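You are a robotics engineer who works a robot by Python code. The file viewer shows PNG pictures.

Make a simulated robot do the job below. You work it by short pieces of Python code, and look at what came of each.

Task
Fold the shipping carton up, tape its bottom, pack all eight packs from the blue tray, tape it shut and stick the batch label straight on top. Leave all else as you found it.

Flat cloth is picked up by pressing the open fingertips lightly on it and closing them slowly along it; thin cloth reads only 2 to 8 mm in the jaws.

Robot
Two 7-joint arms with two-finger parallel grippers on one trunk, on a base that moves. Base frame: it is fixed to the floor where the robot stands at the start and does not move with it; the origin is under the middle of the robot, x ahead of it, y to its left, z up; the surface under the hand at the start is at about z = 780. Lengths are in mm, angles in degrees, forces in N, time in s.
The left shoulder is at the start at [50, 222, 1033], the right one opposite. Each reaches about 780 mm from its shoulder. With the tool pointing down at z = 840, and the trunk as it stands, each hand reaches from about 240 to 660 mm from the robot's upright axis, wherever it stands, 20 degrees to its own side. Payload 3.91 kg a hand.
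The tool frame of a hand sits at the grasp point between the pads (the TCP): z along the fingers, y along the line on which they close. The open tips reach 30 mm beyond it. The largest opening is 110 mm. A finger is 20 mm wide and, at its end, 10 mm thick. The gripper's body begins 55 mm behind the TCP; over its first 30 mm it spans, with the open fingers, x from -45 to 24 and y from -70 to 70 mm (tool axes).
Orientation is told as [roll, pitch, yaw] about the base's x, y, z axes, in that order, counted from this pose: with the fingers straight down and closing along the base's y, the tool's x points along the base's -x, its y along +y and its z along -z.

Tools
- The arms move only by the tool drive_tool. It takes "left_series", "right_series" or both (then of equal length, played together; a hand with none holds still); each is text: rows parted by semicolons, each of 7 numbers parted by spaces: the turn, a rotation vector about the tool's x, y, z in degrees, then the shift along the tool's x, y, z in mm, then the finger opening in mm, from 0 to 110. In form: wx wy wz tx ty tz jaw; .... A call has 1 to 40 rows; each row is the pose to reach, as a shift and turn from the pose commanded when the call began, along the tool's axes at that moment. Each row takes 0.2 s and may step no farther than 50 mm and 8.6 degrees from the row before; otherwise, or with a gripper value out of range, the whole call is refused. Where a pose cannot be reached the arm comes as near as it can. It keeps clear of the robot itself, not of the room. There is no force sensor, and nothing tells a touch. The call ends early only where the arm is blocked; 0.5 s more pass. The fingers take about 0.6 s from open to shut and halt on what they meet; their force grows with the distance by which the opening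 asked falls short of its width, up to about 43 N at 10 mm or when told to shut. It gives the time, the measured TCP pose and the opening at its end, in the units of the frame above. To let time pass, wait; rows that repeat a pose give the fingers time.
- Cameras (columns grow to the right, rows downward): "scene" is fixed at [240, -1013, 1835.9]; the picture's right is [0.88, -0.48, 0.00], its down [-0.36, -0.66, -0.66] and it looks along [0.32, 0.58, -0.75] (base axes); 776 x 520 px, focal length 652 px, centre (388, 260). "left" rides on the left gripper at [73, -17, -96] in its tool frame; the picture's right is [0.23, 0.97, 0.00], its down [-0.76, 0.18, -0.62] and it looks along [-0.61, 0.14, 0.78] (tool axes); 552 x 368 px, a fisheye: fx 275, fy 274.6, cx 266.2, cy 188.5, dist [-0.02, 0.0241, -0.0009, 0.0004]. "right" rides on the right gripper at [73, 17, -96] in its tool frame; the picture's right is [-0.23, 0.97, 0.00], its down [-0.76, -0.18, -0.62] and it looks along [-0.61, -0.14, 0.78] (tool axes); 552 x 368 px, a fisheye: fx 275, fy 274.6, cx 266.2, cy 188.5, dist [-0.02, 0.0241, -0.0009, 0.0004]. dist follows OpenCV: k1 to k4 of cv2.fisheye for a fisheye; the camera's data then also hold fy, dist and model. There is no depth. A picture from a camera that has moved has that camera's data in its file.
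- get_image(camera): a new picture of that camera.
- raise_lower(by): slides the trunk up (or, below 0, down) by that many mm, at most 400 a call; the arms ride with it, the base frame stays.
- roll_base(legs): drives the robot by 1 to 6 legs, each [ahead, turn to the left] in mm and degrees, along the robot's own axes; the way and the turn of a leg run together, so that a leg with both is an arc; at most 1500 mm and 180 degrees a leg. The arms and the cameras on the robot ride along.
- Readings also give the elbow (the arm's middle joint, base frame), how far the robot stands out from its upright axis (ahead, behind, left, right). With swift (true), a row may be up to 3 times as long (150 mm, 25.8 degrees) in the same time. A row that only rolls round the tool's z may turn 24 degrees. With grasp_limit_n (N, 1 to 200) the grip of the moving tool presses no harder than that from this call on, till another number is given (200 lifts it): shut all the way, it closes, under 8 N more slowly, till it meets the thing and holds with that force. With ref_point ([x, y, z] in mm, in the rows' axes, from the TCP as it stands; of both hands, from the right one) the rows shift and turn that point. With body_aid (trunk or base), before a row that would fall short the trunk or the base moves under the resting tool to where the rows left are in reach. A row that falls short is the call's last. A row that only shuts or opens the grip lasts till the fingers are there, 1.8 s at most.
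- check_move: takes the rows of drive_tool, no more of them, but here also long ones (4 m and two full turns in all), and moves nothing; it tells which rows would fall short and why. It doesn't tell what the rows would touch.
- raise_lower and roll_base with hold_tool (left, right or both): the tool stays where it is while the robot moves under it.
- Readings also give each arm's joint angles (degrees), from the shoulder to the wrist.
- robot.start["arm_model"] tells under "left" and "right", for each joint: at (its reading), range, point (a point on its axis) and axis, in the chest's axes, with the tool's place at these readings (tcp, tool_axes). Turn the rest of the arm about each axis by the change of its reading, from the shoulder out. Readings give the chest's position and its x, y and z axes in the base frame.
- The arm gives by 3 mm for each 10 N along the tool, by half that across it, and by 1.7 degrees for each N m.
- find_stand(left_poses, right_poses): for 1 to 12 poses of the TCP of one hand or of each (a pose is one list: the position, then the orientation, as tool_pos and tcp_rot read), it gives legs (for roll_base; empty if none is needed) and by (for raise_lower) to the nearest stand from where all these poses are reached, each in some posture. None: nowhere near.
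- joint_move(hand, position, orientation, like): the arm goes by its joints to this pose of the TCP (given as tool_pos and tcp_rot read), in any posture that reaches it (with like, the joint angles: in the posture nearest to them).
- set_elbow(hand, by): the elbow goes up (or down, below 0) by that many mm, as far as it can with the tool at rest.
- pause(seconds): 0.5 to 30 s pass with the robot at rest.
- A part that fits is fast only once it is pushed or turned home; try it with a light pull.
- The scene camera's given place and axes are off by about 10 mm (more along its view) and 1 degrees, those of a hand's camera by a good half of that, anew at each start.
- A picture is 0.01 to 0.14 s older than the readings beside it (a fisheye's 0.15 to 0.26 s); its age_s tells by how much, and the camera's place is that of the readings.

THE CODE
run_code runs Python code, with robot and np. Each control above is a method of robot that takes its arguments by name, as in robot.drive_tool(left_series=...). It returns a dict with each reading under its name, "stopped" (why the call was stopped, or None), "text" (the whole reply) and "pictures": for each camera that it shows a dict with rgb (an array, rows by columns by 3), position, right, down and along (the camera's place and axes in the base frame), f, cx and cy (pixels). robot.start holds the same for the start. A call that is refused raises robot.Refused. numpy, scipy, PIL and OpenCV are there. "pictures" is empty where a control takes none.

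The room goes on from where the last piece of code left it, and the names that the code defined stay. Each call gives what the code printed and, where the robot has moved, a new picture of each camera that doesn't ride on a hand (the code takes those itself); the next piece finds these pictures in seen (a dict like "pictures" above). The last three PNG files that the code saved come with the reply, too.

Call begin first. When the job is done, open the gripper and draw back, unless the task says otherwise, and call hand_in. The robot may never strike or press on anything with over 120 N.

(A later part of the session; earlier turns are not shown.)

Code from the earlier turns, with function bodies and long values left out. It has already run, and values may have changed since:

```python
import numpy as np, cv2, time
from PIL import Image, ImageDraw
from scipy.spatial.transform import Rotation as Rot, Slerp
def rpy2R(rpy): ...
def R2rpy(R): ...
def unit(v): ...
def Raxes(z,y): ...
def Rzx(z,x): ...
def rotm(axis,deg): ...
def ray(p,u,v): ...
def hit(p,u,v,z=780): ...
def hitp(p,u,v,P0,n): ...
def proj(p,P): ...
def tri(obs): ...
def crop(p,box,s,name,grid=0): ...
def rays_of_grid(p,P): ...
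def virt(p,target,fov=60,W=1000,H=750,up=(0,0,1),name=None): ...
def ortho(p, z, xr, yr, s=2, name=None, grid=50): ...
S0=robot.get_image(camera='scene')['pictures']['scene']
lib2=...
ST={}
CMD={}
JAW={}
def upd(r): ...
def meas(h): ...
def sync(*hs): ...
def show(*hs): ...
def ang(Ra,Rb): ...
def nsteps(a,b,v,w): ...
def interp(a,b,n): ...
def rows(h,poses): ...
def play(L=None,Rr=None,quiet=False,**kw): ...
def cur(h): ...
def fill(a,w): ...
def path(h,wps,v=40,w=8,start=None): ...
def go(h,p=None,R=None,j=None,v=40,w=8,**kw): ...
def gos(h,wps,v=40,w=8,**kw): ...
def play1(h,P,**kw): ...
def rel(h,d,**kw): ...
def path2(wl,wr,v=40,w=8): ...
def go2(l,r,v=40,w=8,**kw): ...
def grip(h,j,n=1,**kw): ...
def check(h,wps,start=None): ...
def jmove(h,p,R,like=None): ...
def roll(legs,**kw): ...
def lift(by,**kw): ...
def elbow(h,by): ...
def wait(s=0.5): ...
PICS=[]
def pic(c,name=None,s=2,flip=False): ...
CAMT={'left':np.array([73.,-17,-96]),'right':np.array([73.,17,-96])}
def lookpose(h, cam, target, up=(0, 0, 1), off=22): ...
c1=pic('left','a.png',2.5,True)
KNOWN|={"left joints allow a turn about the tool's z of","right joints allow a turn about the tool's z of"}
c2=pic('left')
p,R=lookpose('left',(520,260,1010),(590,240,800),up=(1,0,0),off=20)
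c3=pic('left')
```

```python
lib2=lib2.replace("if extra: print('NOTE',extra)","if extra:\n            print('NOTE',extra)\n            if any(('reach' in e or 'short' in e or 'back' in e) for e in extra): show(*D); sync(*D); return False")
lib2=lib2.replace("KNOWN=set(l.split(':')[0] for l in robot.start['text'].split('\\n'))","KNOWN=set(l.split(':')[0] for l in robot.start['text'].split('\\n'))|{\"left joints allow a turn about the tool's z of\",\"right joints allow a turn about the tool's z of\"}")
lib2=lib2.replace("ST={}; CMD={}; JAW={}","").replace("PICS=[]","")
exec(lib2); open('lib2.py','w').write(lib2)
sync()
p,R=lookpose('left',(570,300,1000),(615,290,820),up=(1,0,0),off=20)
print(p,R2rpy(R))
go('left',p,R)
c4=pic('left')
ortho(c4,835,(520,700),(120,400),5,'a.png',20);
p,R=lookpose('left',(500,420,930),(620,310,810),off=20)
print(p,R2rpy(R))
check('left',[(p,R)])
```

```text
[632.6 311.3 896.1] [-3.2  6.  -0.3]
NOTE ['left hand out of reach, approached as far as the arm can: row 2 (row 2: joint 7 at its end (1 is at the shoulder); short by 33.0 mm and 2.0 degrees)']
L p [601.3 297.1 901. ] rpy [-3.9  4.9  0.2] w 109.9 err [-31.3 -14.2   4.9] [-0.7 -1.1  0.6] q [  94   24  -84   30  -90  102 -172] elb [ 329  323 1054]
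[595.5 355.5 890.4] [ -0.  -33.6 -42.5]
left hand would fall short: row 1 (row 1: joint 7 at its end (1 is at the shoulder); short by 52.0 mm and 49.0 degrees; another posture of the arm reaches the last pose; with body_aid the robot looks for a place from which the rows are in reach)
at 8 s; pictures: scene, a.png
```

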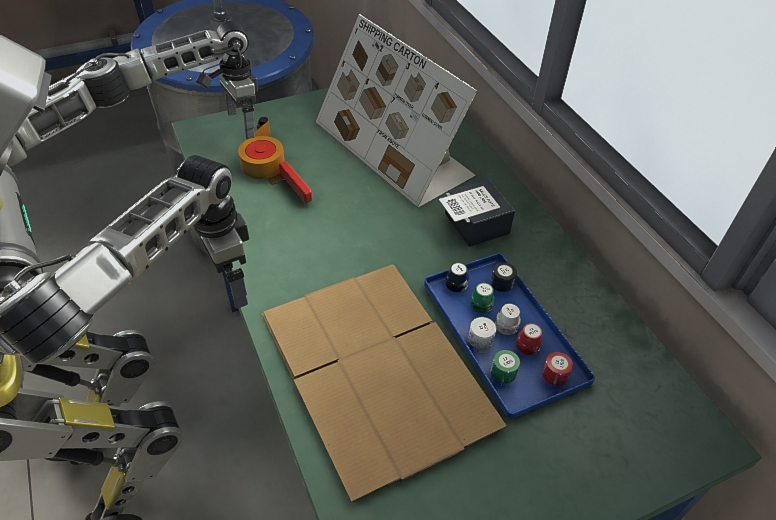

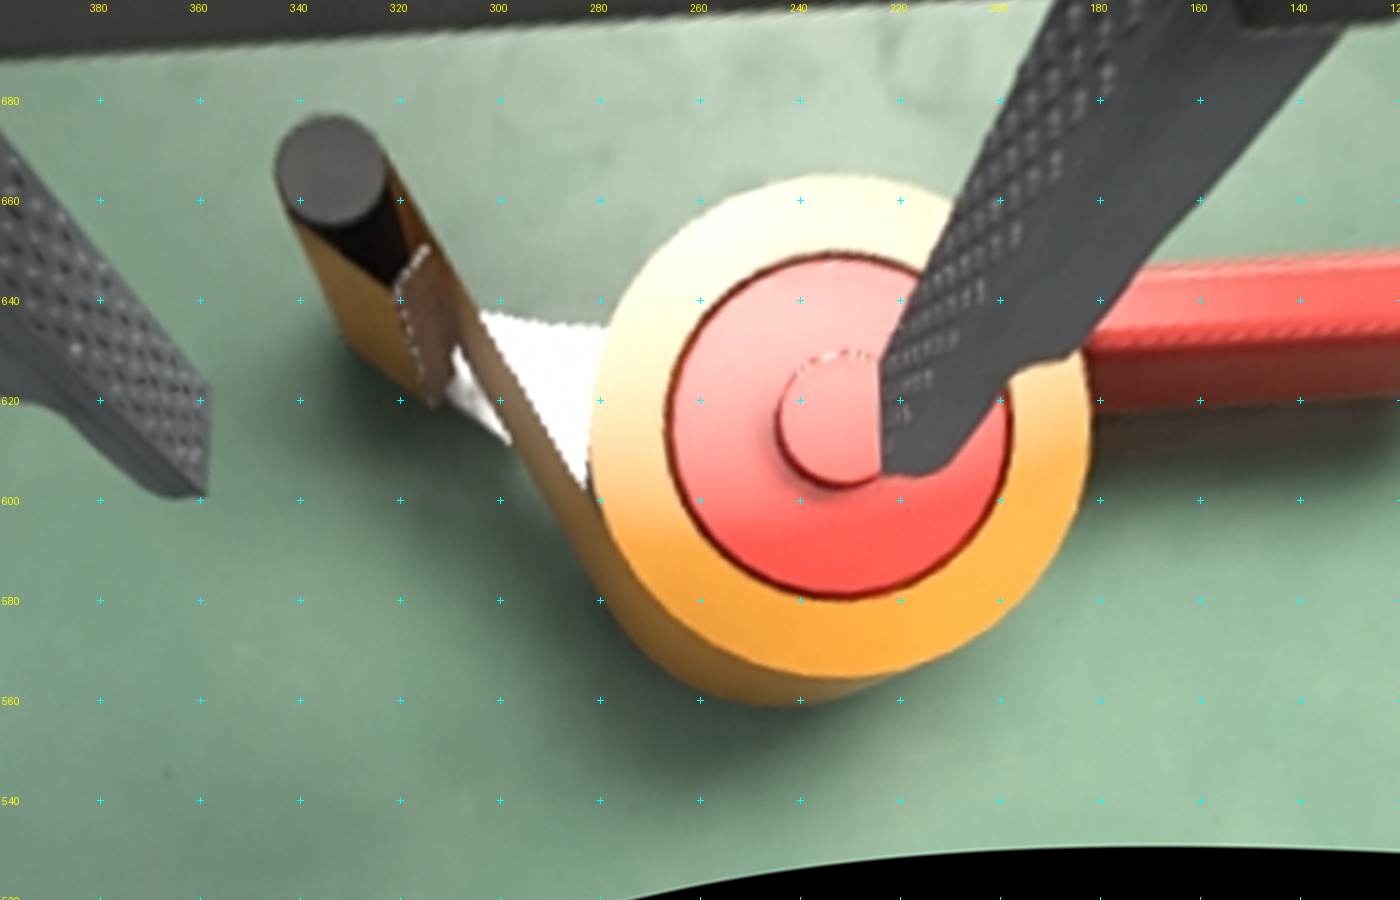

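```python
lib3=r'''
from scipy.optimize import least_squares
AM=robot.start['arm_model']
AMn={h:dict(at=np.array(m['at']),pt=np.array(m['point']),ax=np.array([unit(a) for a in m['axis']]),tcp=np.array(m['tcp']),rng=np.array(m['range']),R=Rot.from_matrix(np.array(m['tool_axes']).T).as_matrix()) for h,m in AM.items()}
def _rod(a,t):
    K=np.array([[0,-a[2],a[1]],[a[2],0,-a[0]],[-a[1],a[0],0]]); return np.eye(3)+np.sin(t)*K+(1-np.cos(t))*K@K
def chest(): return np.array(ST['chest position'],float), np.array(ST['chest axes'],float).T
def fk(h,q,ch=None,full=False):
    m=AMn[h]; c,C=ch or chest(); R=C.copy(); t=c.copy(); pts=[];axs=[]
    d=np.radians(np.array(q,float)-m['at'])
    for i in range(7):
        pts.append(R@m['pt'][i]+t); axs.append(R@m['ax'][i])
        Q=_rod(m['ax'][i],d[i]); t=t+R@(m['pt'][i]-Q@m['pt'][i]); R=R@Q
    p=R@m['tcp']+t; Rt=R@m['R']
    return (p,Rt,np.array(pts),np.array(axs)) if full else (p,Rt)
def ik(h,p,R,q0,ch=None,it=60,center=0.0):
    m=AMn[h]; q=np.array(q0,float); lo=m['rng'][:,0]+1; hi=m['rng'][:,1]-1; mid=(lo+hi)/2; half=(hi-lo)/2
    for k in range(it):
        pp,RR,pts,axs=fk(h,q,ch,True)
        e=np.r_[p-pp,200*Rot.from_matrix(R@RR.T).as_rotvec()]
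        if np.linalg.norm(e)<0.3 and (center==0 or k>it*0.6): break
        J=np.r_[np.cross(axs,pp-pts).T,200*axs.T]
        free=np.ones(7)
        for _ in range(3):
            Jf=J*free; Jp=Jf.T@np.linalg.inv(Jf@Jf.T+100*np.eye(6)); dq=np.degrees(Jp@e)
            if center and k<it*0.6:
                g=-((q-mid)/half)**5*center*30; dq+=(np.eye(7)-Jp@Jf)@(g*free)
            bad=((q<=lo)&(dq<0))|((q>=hi)&(dq>0))
            if not bad.any(): break
            free[bad]=0
        s=np.abs(dq).max(); q=np.clip(q+dq*min(1,20/max(s,1e-9)),lo,hi)
    pp,RR=fk(h,q,ch); return q,np.linalg.norm(p-pp)+3.5*ang(R,RR)
def margin(h,q): r=AMn[h]['rng']; return float(np.min(np.minimum(q-r[:,0],r[:,1]-q)))
def iks(h,p,R,n=24,ch=None,pr=True,seed=0):
    R=rpy2R(R) if np.shape(R)==(3,) else R; p=np.array(p,float)
    rs=np.random.RandomState(seed); r=AMn[h]['rng']; out=[]
    for i in range(n):
        q,e=ik(h,p,R,r[:,0]+(r[:,1]-r[:,0])*(0.1+0.8*rs.rand(7)),ch,center=1)
        if e<2 and not any(np.abs(q-o).max()<25 for o in out): out.append(q)
    out.sort(key=lambda q:-margin(h,q))
    if pr:
        for q in out: print(np.round(q).astype(int),'m %.0f'%margin(h,q),'elb',np.round(fk(h,q,ch,True)[2][3]).astype(int))
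        if not out: print('no ik')
    return out
def Q(h): return np.array(ST[h+'_joint angles'],float)
'''
open('lib3.py','w').write(lib3); exec(lib3)
for h in('left','right'):
    p_,R_=fk(h,Q(h)); print(p_-meas(h)[0],ang(R_,meas(h)[1]))
print(ST['chest position'])
t=time.time(); iks('left',p,R); print(time.time()-t)
iks('left',(450,200,950),(0,0,0));print()
iks('right',(450,-200,950),(0,0,0));
```

```text
[-0.6  0.5  0.8] 0.13427360444104863
[-0.6  1.   1.5] 0.165626465256469
[0.3, 0.3, 1033.9]
[ 70  52 -51  67  88 -78 -34] m 37 elb [239 447 978]
[ 91  56 -89  67 -71  64 144] m 28 elb [ 231  460 1038]
[ 73  53 -57  67 -89  75 146] m 26 elb [237 451 989]
[105  -7 113  67 101  83  77] m 16 elb [ 340  206 1105]
[ 100   -8  103   67  -70  -89 -101] m 15 elb [ 344  198 1079]
[-55 138  23  67 -15  45 120] m 9 elb [ 248  414 1149]
[-64 129  47  67 138 -51 -46] m 2 elb [ 236  444 1107]
0.4700789451599121
[ 112   44  -99   98  -74   94 -127] m 21 elb [ 261  417 1115]
[111  45 -98  98 105 -95  53] m 20 elb [ 263  417 1111]
[-49 142  54  98 120 -79  47] m 5 elb [ 242  395 1184]

[ 112   45  -99   98  -74   94 -127] m 21 elb [ 261 -417 1115]
[111  45 -98  98 105 -95  53] m 20 elb [ 262 -417 1111]
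[-49 141  54  98 120 -79  47] m 6 elb [ 242 -395 1184]
at 8 s; pictures: none, as the robot has not moved
```

```python
go('left',(520,250,980),(0,0,10))
p,R=lookpose('left',(590,350,990),(630,310,820),up=(0.3,-1,0),off=15)
print(p,R2rpy(R)); iks('left',p,R)
p2,R2=lookpose('left',(490,400,900),(620,310,810),off=18)
print(p2,R2rpy(R2)); iks('left',p2,R2);
```

```text
L p [519.1 248.3 980.1] rpy [ 0.  -0.2 10. ] w 109.9 err [-0.9 -1.7  0.1] [ 0.  -0.2  0. ] q [ 104   40  -85   75  -83  106 -134] elb [ 283  394 1089]
[641.7 287.3 899.3] [  9.   -1.1 -73.5]
[ 96  24 -92  36 -91  87 119] m 28 elb [ 328  324 1061]
[ 92  24 -79  36  78 -90 -62] m 25 elb [ 329  323 1046]
[  81   17  -36   36   38 -101  -68] m 14 elb [ 336  297 1003]
[ 87  -9  60  36 -61 -95 -96] m 14 elb [ 346  190 1024]
[ 96 -12  91  36  90  86  82] m 11 elb [ 343  180 1061]
[597.2 346.5 878.2] [  0.  -42.4 -34.7]
[ 54  51 -33  76  79 -71 -25] m 44 elb [218 446 931]
[ 90  62 -93  76 -72  48 153] m 19 elb [ 209  474 1031]
[  52   48  -27   76 -105   74  154] m 18 elb [221 438 920]
[106  -9 118  76 110  79  74] m 14 elb [ 337  192 1106]
[-52 137  18  76  -3  29 115] m 10 elb [ 236  420 1152]
[ 93 -13  97  76 -53 -91 -99] m 10 elb [ 343  173 1045]
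[-63 125  45  76 137 -35 -40] m 3 elb [ 218  458 1100]
at 9 s; pictures: scene
```

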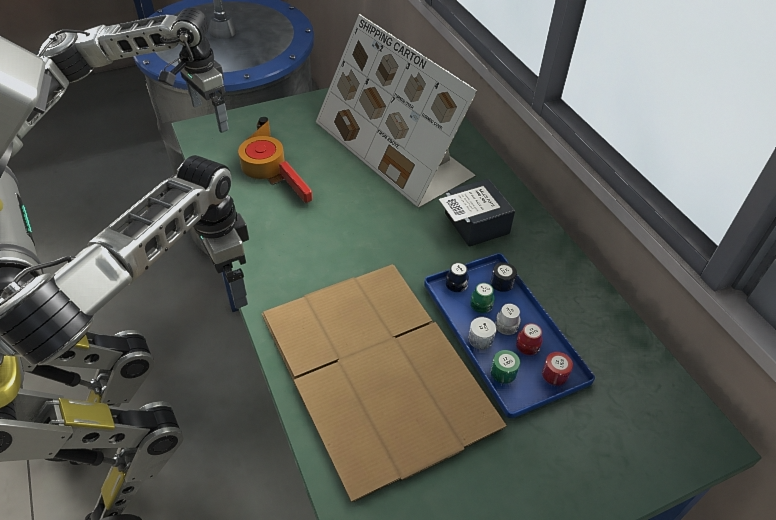

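```python
jmove('left',(560,280,1000),R,like=[96,30,-92,60,-85,95,130])
go('left',p+[0,0,15],R)
c5=pic('left')
ortho(c5,835,(520,700),(120,400),5,'a.png',20);
gos('left',[((570,360,960),R2),(p2+[-10,10,15],R2)])
c6=pic('left')
virt(c6,(620,290,810),70,1200,900,name='b.png');
```

```text
L p [560.9 279.8 999.8] rpy [  9.   -1.  -73.6] w 109.9 err [0. 0. 0.] [0. 0. 0.] q [106  39 -87  68 -89 100 135] elb [ 283  394 1100]
L p [638.4 287.2 914.3] rpy [  8.9  -1.4 -73.1] w 109.9 err [-3.3 -0.1  0. ] [-0.3 -0.   0.4] q [ 97  25 -89  38 -92  89 120] elb [ 324  330 1065]
L p [585.8 357.4 892.7] rpy [  0.  -42.7 -34.8] w 109.9 err [-1.4  0.9 -0.5] [-0.2 -0.3 -0.1] q [ 80  64 -77  78 -78  54 154] elb [ 196  481 1020]
at 18 s; pictures: scene, a.png, b.png
```

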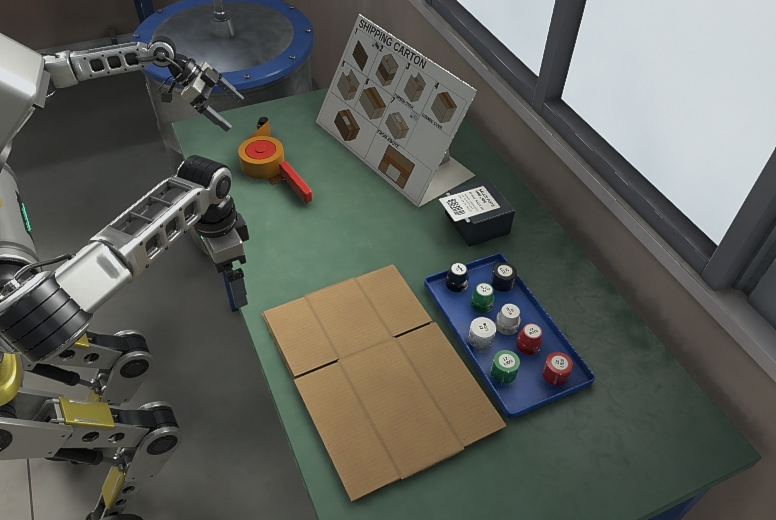

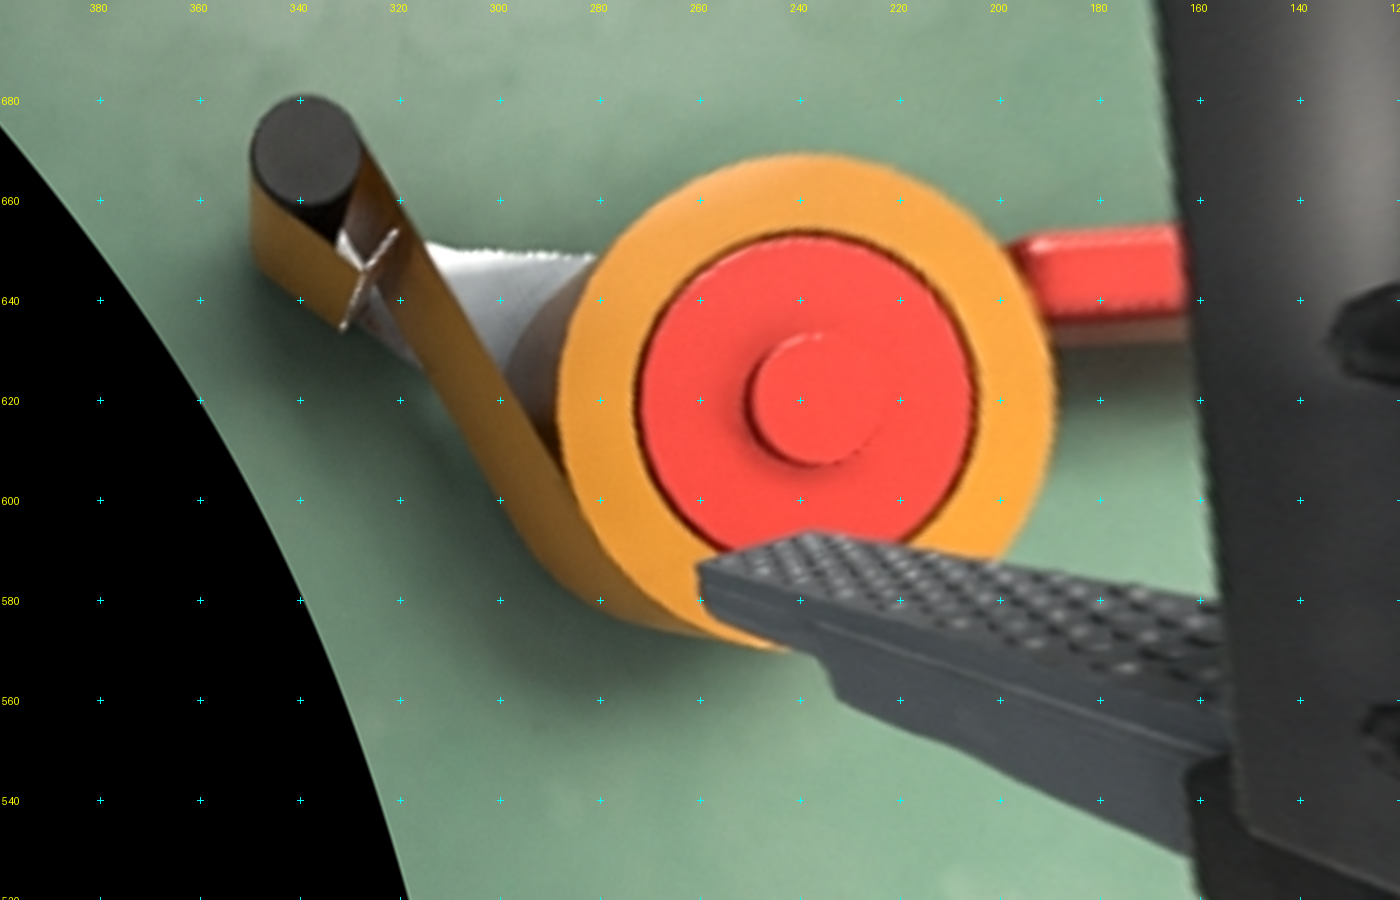

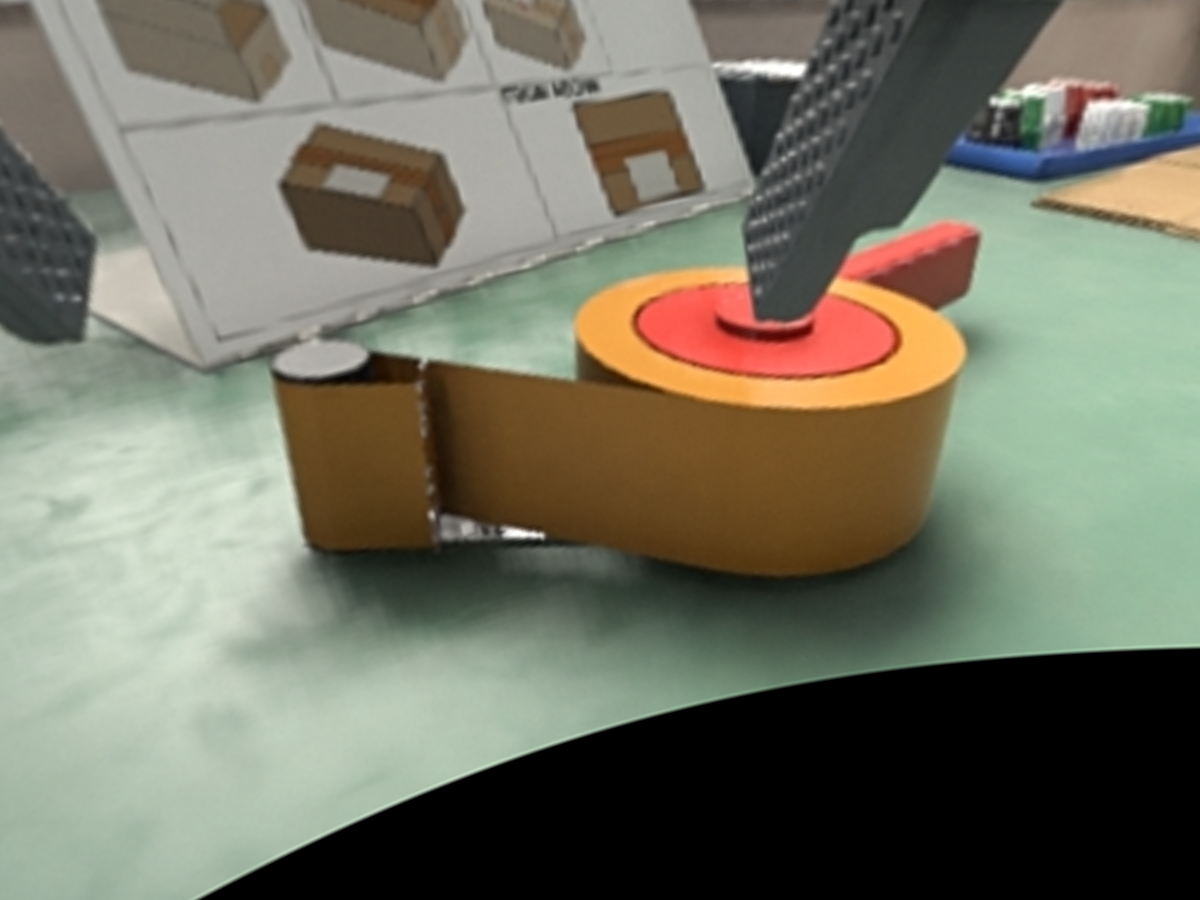

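```python
gos('left',[((480,330,1000),(0,-20,-35))])
p,R=lookpose('right',(270,-400,850),(420,-415,785),off=18)
print(p,R2rpy(R)); iks('right',p,R)
check('right',[((380,-350,950),(0,-30,0)),(p,R)])
```

```text
L p [477.9 329.3 998.2] rpy [ -0.3 -20.3 -34.7] w 109.9 err [-2.1 -0.7 -1.8] [-0.4 -0.1  0.2] q [ 134   63 -121   94  -68   78  172] elb [ 163  480 1128]
[ 388.  -428.9  841.4] [  0.  -48.7  -5.7]
[  60  107  -81  130 -141   34 -119] m 14 elb [  -6 -513 1068]
[-20  42  35 130  46 -74  12] m 14 elb [  -6 -430  826]
[ -42   60   42  130 -131   56 -151] m 14 elb [ -30 -487  922]
[ 26 111 -55 130  27 -27  81] m 14 elb [  19 -505 1121]
[119  -4 127 130 134  74  44] m 14 elb [ 317 -220 1168]
[   7   12   42  130 -149   98  161] m 11 elb [  98 -298  748]
[ 104  -13  116  130  -41  -86 -122] m 10 elb [ 338 -174 1097]
[169  49 144 130 -21 -26 147] m 1 elb [ 102 -453 1214]
every row is in reach
at 20 s; pictures: scene
```

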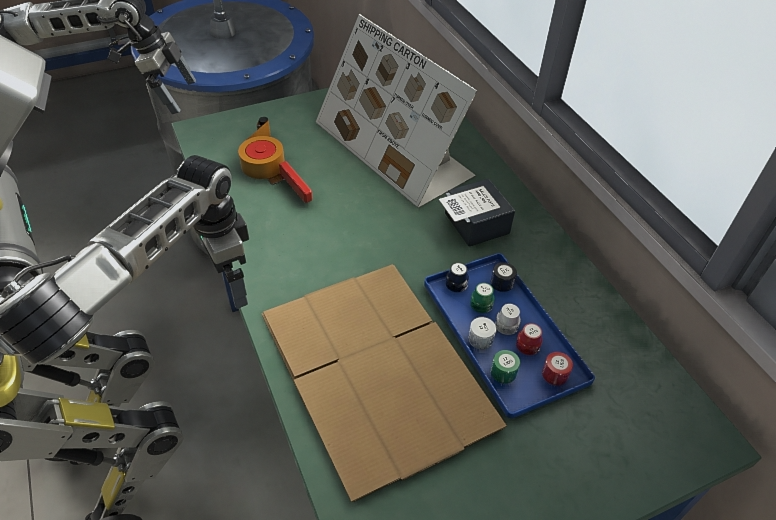

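```python
CAL=[]
go('right',(500,-415,1030),(0,0,0)); CAL.append(pic('right','a.png',2.5))
go('right',(430,-400,950),(0,-25,0)); CAL.append(pic('right'))
go('right',p,R); CAL.append(pic('right'))
virt(CAL[-1],(400,-415,785),120,1600,600,name='b.png');
virt(CAL[-1],(400,-415,785),60,1600,600,name='c.png');
```

```text
R p [ 501.8 -417.2 1029.1] rpy [0.1 0.2 0.1] w 109.9 err [ 1.8 -2.2 -0.9] [0.1 0.2 0.1] q [ -52  131   60   60  -69  102 -173] elb [ 220 -432 1154]
R p [ 431.1 -398.9  949. ] rpy [  0.  -25.3  -0.4] w 109.9 err [ 1.1  1.1 -1. ] [-0.  -0.3 -0.4] q [ -42   97   56  112  -92   78 -151] elb [  93 -514 1064]
R p [ 390.  -429.8  839.9] rpy [  0.2 -48.7  -5.9] w 109.9 err [ 2.  -0.9 -1.5] [ 0.1 -0.  -0. ] q [ -47   64   43  130 -132   52 -147] elb [ -28 -496  941]
at 24 s; pictures: scene, a.png, b.png, c.png
```

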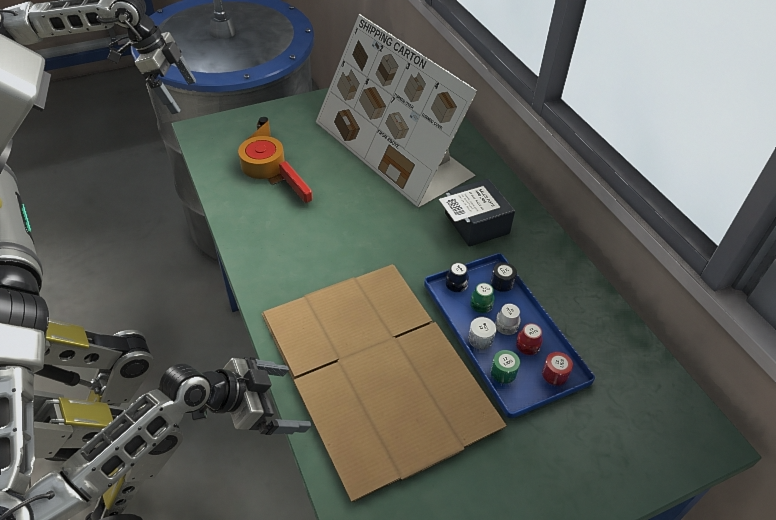

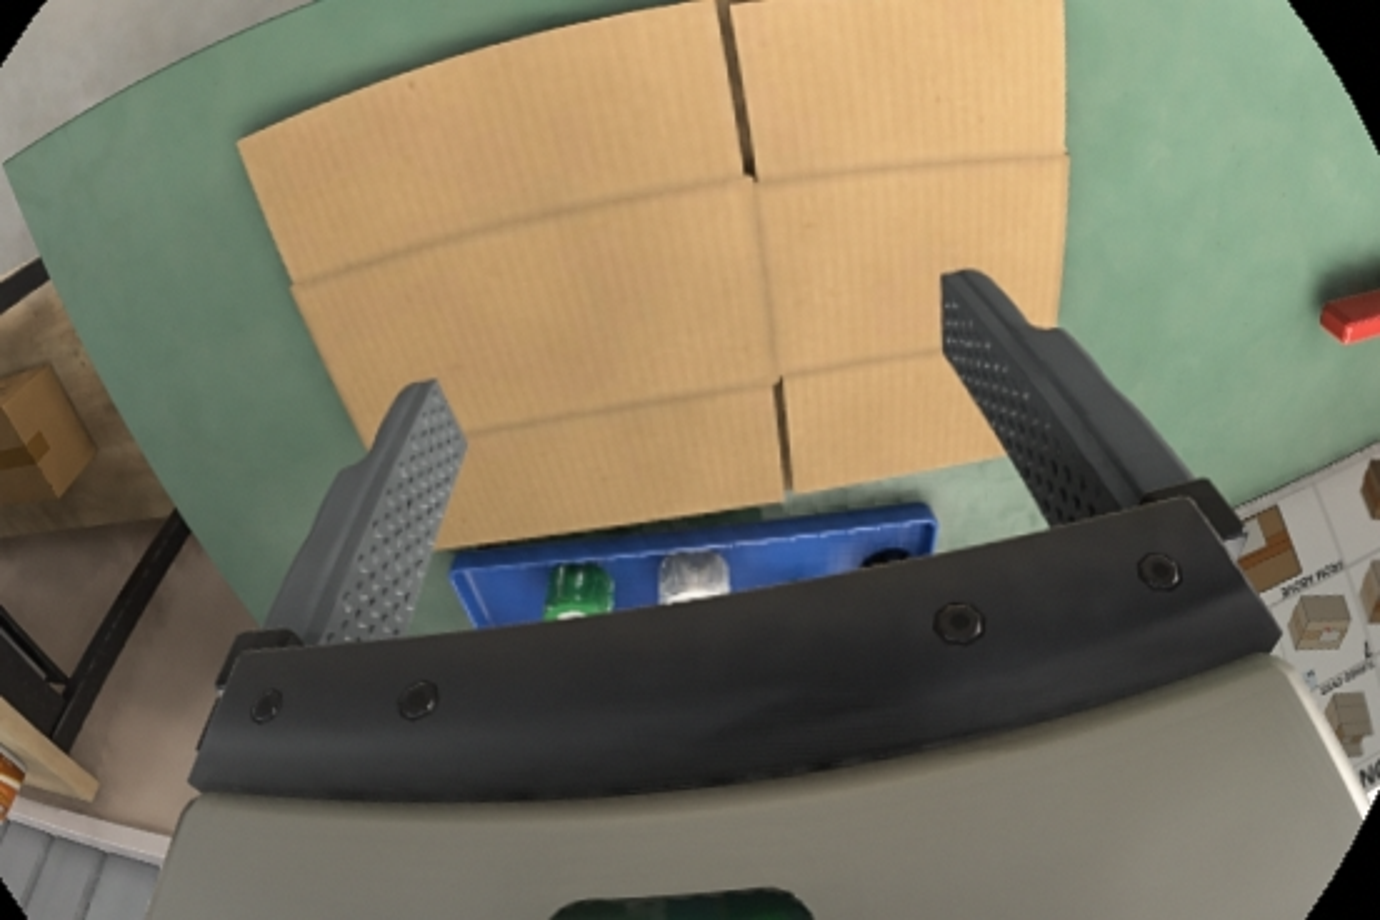

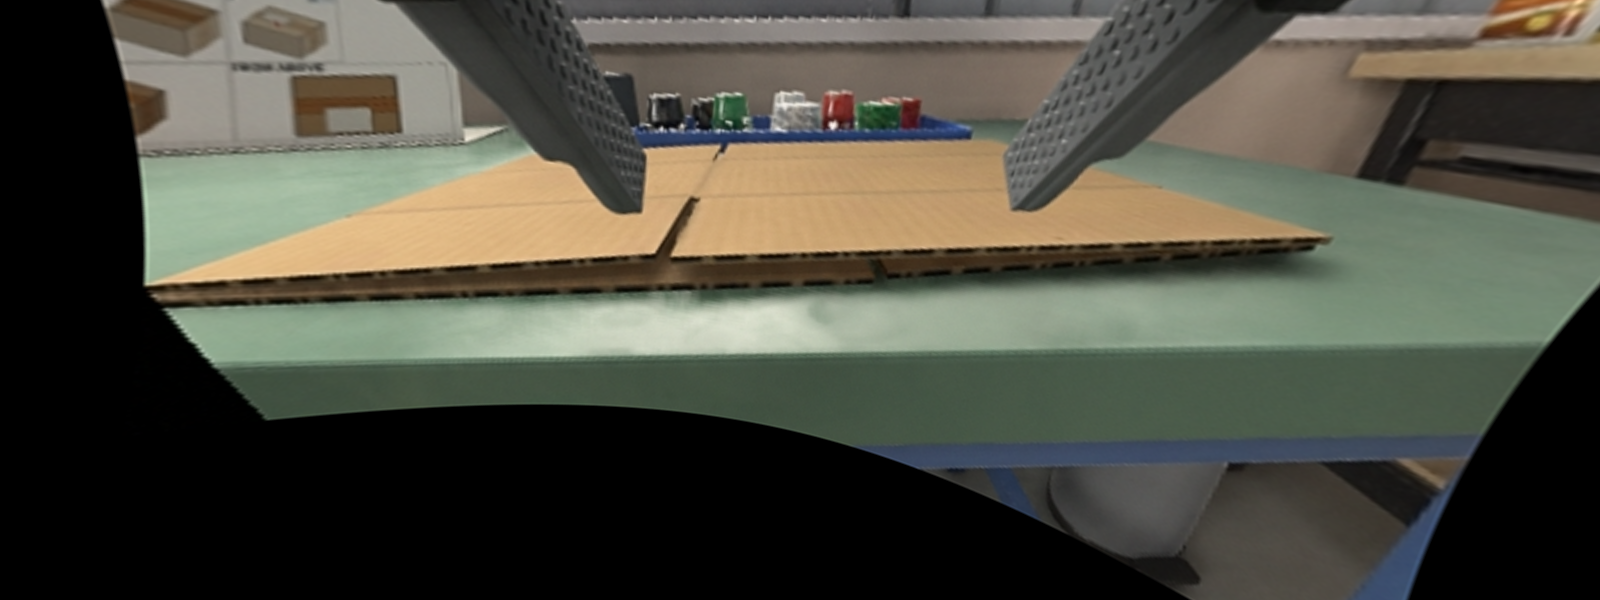

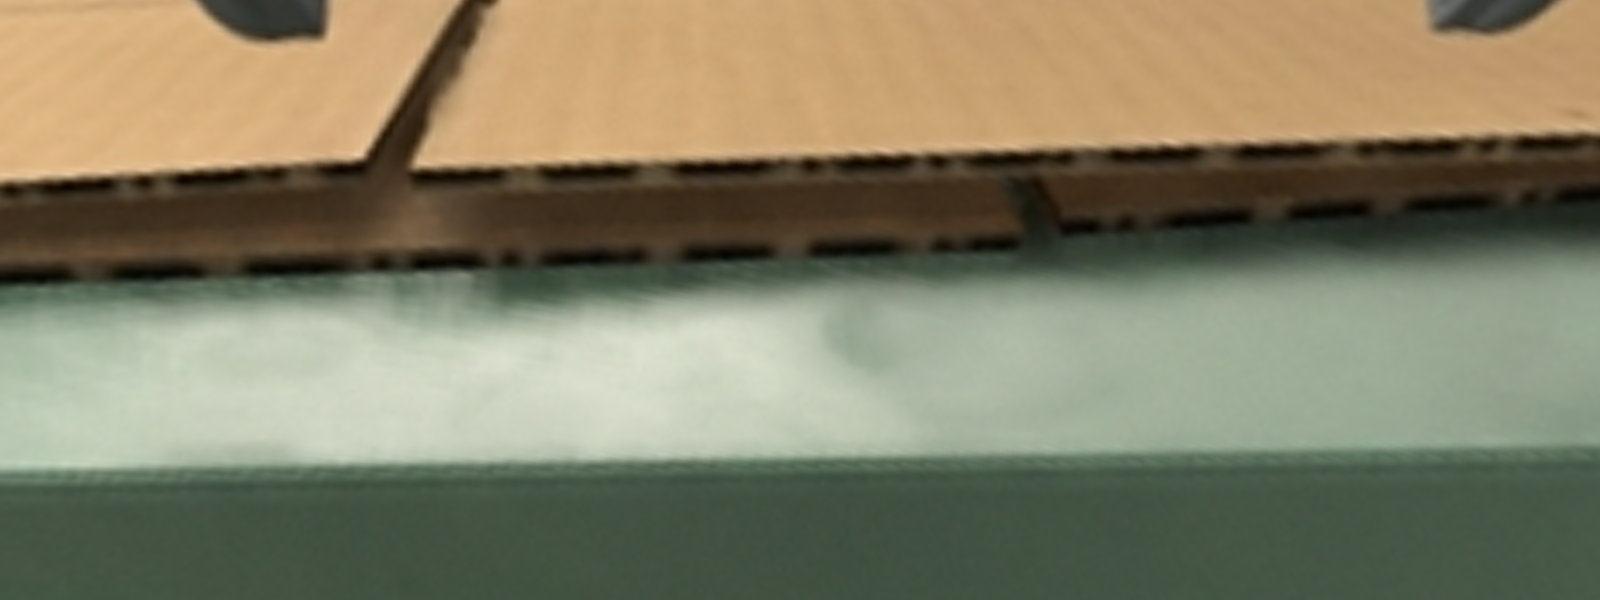

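```python
go('right',(400,-300,1000),(0,-10,0))
jmove('right',(380,-200,1020),(0,-10,0),like=[95,45,-80,110,-85,90,-115])
jmove('left',(380,200,1020),(0,-10,0),like=[95,45,-80,110,-85,90,-115])
roll([[-80,0],[0,-90],[400,0],[0,90],[80,0]])
show()
```

```text
R p [ 400.7 -301.3  999.3] rpy [-0.1 -9.8 -0.1] w 109.9 err [ 0.7 -1.3 -0.7] [-0.1  0.2 -0.1] q [ -37  116   57  112  -71   90 -137] elb [ 146 -479 1142]
R p [ 380.4 -200.6 1019.5] rpy [ 0.2 -9.9  0. ] w 109.9 err [0. 0. 0.] [0. 0. 0.] q [ 110   52  -77  116  -75  105 -114] elb [ 235 -444 1102]
L p [ 379.6  200.3 1019.1] rpy [ -0.2 -10.    0. ] w 109.9 err [0. 0. 0.] [0. 0. 0.] q [ 111   52  -79  116  -75  104 -114] elb [ 230  446 1108]
None [-6.4, -394.8, -1.3] [414.0, 293.0, 510.0, 510.0]
L p [ 378.1 -207.4 1020.2] rpy [-0.3 -9.9 -1.4] w 109.9 err [0. 0. 0.] [0. 0. 0.] q [ 111   52  -79  116  -75  105 -114] elb [ 238   43 1107]
R p [ 367.5 -607.2 1020.4] rpy [  0.  -10.1  -1.4] w 109.9 err [0. 0. 0.] [0. 0. 0.] q [ 110   52  -77  116  -75  106 -114] elb [ 219 -848 1102]
at 49 s; pictures: scene
```

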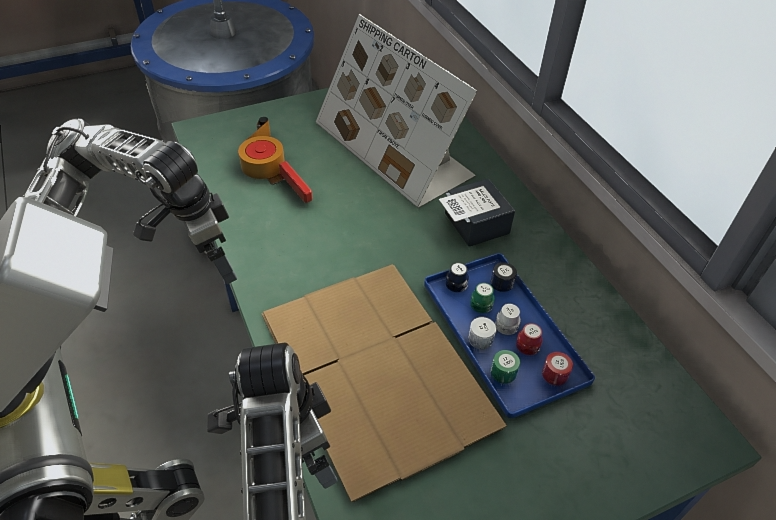

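```python
LP=[((470,-380,1000),(0,0,0)),((480,-330,900),(0,0,0)),((500,-330,980),(0,0,-60)),((520,-300,900),(0,-15,-80)),((480,-330,950),(0,-30,0)),((520,-400,950),(0,0,45))]
go('right',(350,-720,1020))
for p,r in LP:
    ok=go('left',p,r,quiet=True); wait(0.5); CAL.append(pic('left')); show('left')
gos('left',[((450,-250,1000),(0,-10,0)),((350,-80,1020),(0,-10,0))])
for p,r in LP:
    p=(p[0],-820-p[1],p[2]); r=(-r[0],r[1],-r[2])
    ok=go('right',p,r,quiet=True); wait(0.5); CAL.append(pic('right')); show('right')
gos('right',[((450,-570,1000),(0,-10,0)),((330,-700,1020),(0,-10,0))])
ims=[ortho(c,790,(350,740),(-680,-150),0.7,grid=0) for c in CAL+[S0]]
Image.fromarray(np.vstack([np.hstack(ims[i*4:i*4+4]) for i in range(4)])).save('a.png')
```

```text
R p [ 349.7 -721.3 1018.5] rpy [  0.2 -10.2  -1.4] w 109.9 err [-0.3 -1.3 -1.5] [ 0.2 -0.1  0. ] q [ 107   72  -73  116  -77  109 -133] elb [ 133 -903 1070]
L p [ 469.1 -380.8  999.9] rpy [ 0.1 -0.1  0.2] w 109.9 err [-0.9 -0.8 -0.1] [ 0.1 -0.1  0.2] q [ 106   13  -83   74  -78  104 -115] elb [ 332 -135 1114]
L p [ 480.2 -331.6  901. ] rpy [ 0.1 -0.1  0.2] w 109.9 err [ 0.2 -1.6  1. ] [ 0.1 -0.1  0.2] q [  97   23  -89   84  -84   94 -117] elb [ 333  -85 1068]
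NOTE ['left hand out of reach, approached as far as the arm can: row 8 (row 8: joint 7 at its end (1 is at the shoulder); short by 12.0 mm and 9.0 degrees)']
L p [ 498.7 -330.1  967.6] rpy [  0.    0.  -50.9] w 109.9 err [ -1.3  -0.1 -12.4] [0.  0.  9.1] q [  96   19  -75   75  -89  107 -172] elb [ 337 -106 1072]
L p [ 498.7 -329.9  967.6] rpy [  0.1   0.  -50.8] w 109.9 err [0.  0.2 0. ] [ 0.1 -0.1  0.1] q [  96   19  -75   75  -89  107 -172] elb [ 337 -106 1072]
NOTE ['left hand out of reach, approached as far as the arm can: row 1 (row 1: joint 7 at its end (1 is at the shoulder); short by 14.0 mm and 6.0 degrees)']
L p [ 497.  -329.7  968.1] rpy [  0.1  -0.1 -50.8] w 109.9 err [-23.  -29.7  68.1] [13.7  6.2 29. ] q [  96   19  -76   76  -88  106 -172] elb [ 337 -105 1076]
L p [ 496.9 -329.6  968.3] rpy [  0.1   0.  -50.8] w 109.9 err [-0.1  0.1  0.2] [ 0.1  0.1 -0. ] q [  96   19  -76   76  -88  106 -172] elb [ 337 -105 1076]
L p [ 480.7 -327.5  947.9] rpy [ -0.5 -30.    0.1] w 109.9 err [ 0.7  2.5 -2.1] [-0.4 -0.  -0.2] q [  96   30  -82  108 -111   92 -103] elb [ 315  -48 1069]
L p [ 519.3 -400.2  949.2] rpy [-0.1  0.  44.8] w 109.9 err [-0.7 -0.2 -0.8] [-0.1 -0.1 -0.2] q [ 95   5 -77  59 -92 104 -79] elb [ 346 -177 1071]
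L p [ 348.9  -78.5 1018.2] rpy [ -0.3 -10.2  -0.3] w 109.9 err [-1.1  1.5 -1.8] [-0.3 -0.2 -0.4] q [ 105   76  -70  120  -76  110 -133] elb [ 141  106 1062]
R p [ 469.8 -440.   996.7] rpy [ 0.  -0.2  0.1] w 109.9 err [-0.2  0.  -3.3] [ 0.  -0.2  0.1] q [ 105   13  -84   74  -78  103 -118] elb [ 320 -676 1121]
R p [ 479.2 -491.   899.6] rpy [ 0.  -0.2  0.1] w 109.9 err [-0.8 -1.  -0.4] [ 0.  -0.2  0.1] q [  97   23  -90   84  -84   93 -121] elb [ 314 -724 1069]
NOTE ['right hand out of reach, approached as far as the arm can: row 7 (row 7: joint 7 at its end (1 is at the shoulder); short by 7.0 mm and 5.0 degrees)']
R p [ 496.6 -491.   963.9] rpy [ 0.1 -0.2 47.7] w 109.9 err [ -3.4  -1.  -16.1] [  0.2  -0.  -12.3] q [  95   18  -74   74  -90  108 -173] elb [ 325 -705 1060]
R p [ 495.  -490.5  963.8] rpy [ 0.  -0.2 47.7] w 109.9 err [-1.6  0.5 -0.1] [-0.1 -0.1 -0. ] q [  95   18  -74   74  -90  108 -172] elb [ 325 -705 1060]
NOTE ['right hand out of reach, approached as far as the arm can: row 1 (row 1: joint 7 at its end (1 is at the shoulder); short by 15.0 mm and 7.0 degrees)']
R p [ 495.  -490.5  963.7] rpy [ 0.1 -0.2 47.7] w 109.9 err [-25.   29.5  63.7] [-13.4   6.7 -32.1] q [  95   18  -74   74  -90  108 -172] elb [ 324 -704 1061]
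R p [ 495.1 -490.7  963.7] rpy [ 0.1 -0.1 47.7] w 109.9 err [ 0.1 -0.2  0. ] [-0.1  0.1  0. ] q [  95   18  -74   74  -90  108 -172] elb [ 324 -704 1061]
R p [ 481.8 -490.9  948.9] rpy [  0.  -30.   -0.1] w 109.9 err [ 1.8 -0.9 -1.1] [ 0.  -0.  -0.1] q [  95   30  -80  106 -111   93 -107] elb [ 304 -759 1056]
R p [ 521.9 -419.2  948.4] rpy [ -0.2   0.1 -45.3] w 109.9 err [ 1.9  0.8 -1.6] [-0.1  0.2 -0.3] q [ 97   4 -78  56 -91 104 -83] elb [ 332 -628 1069]
R p [ 329.9 -699.6 1016. ] rpy [  0.2 -10.3  -0.2] w 109.9 err [-0.1  0.4 -4. ] [ 0.2 -0.3 -0.2] q [ 106   72  -71  122  -74  109 -128] elb [ 137 -899 1069]
at 79 s; pictures: scene, a.png
```

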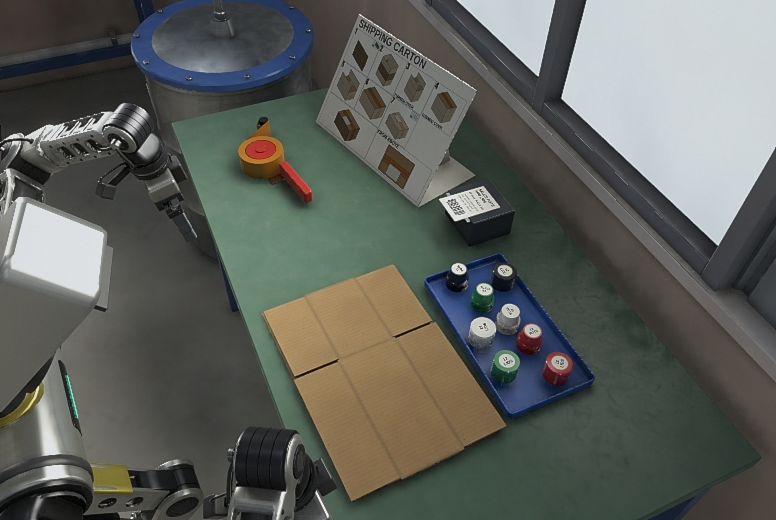

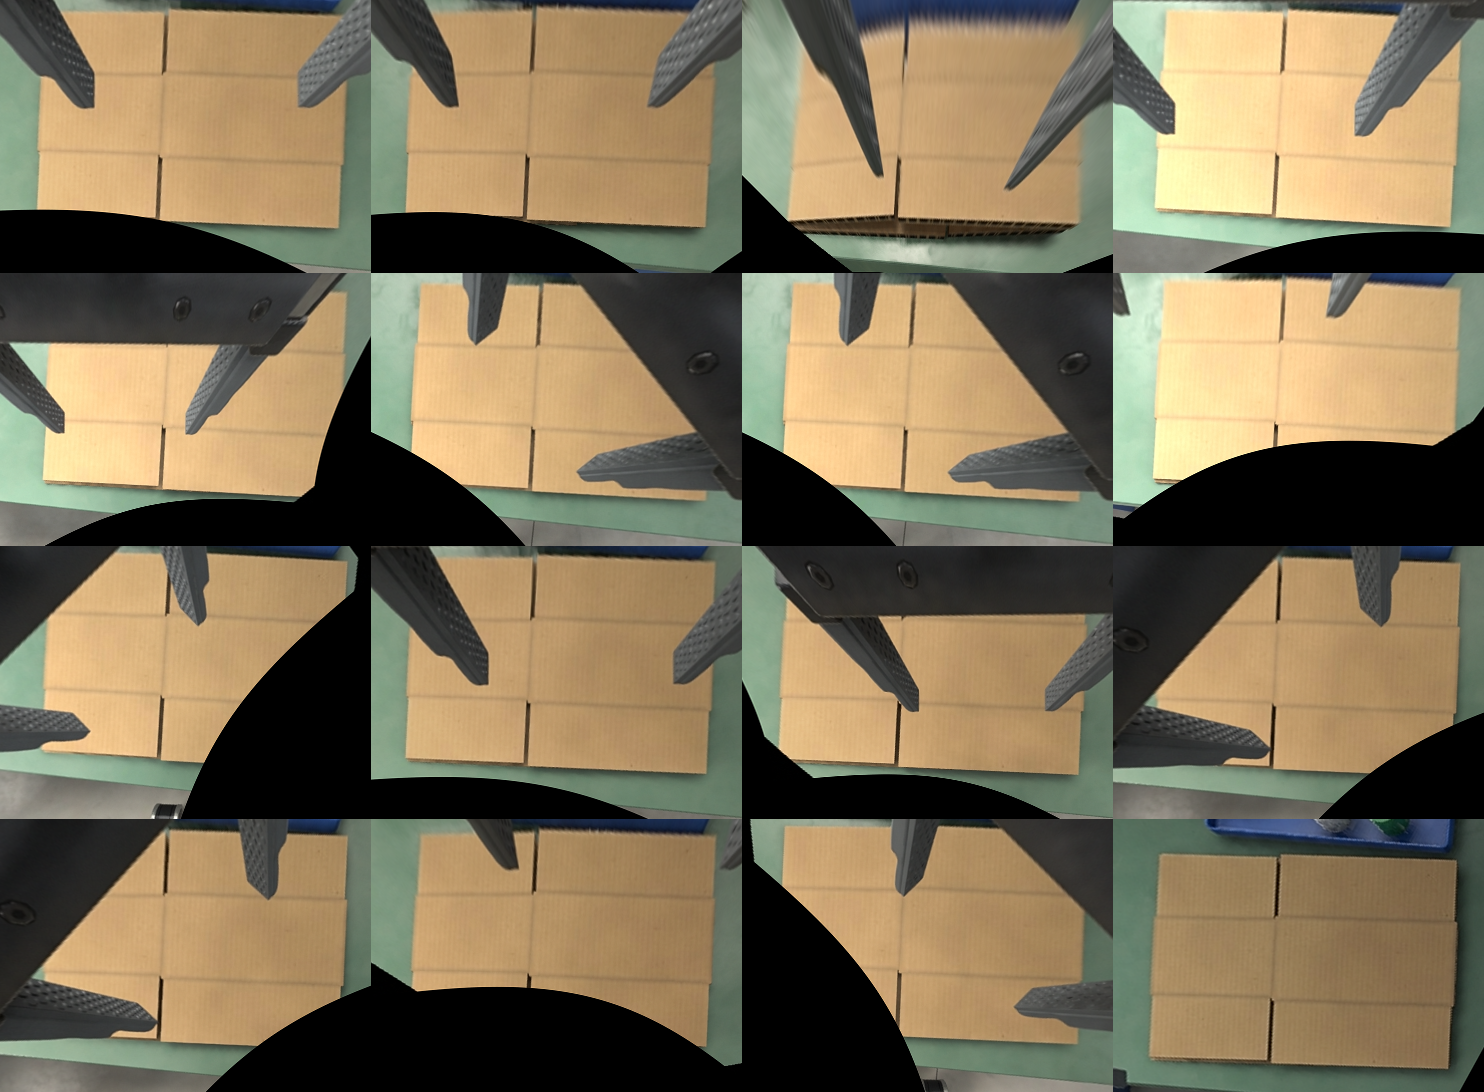

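```python
ortho(CAL[7],793,(380,750),(-680,-170),2.8,'a.png',50);
ortho(CAL[9],793,(380,750),(-680,-170),2.8,'b.png',50);
ortho(S0,793,(380,750),(-680,-170),2.8,'c.png',50);
```

```text
at 79 s; pictures: a.png, b.png, c.png
```

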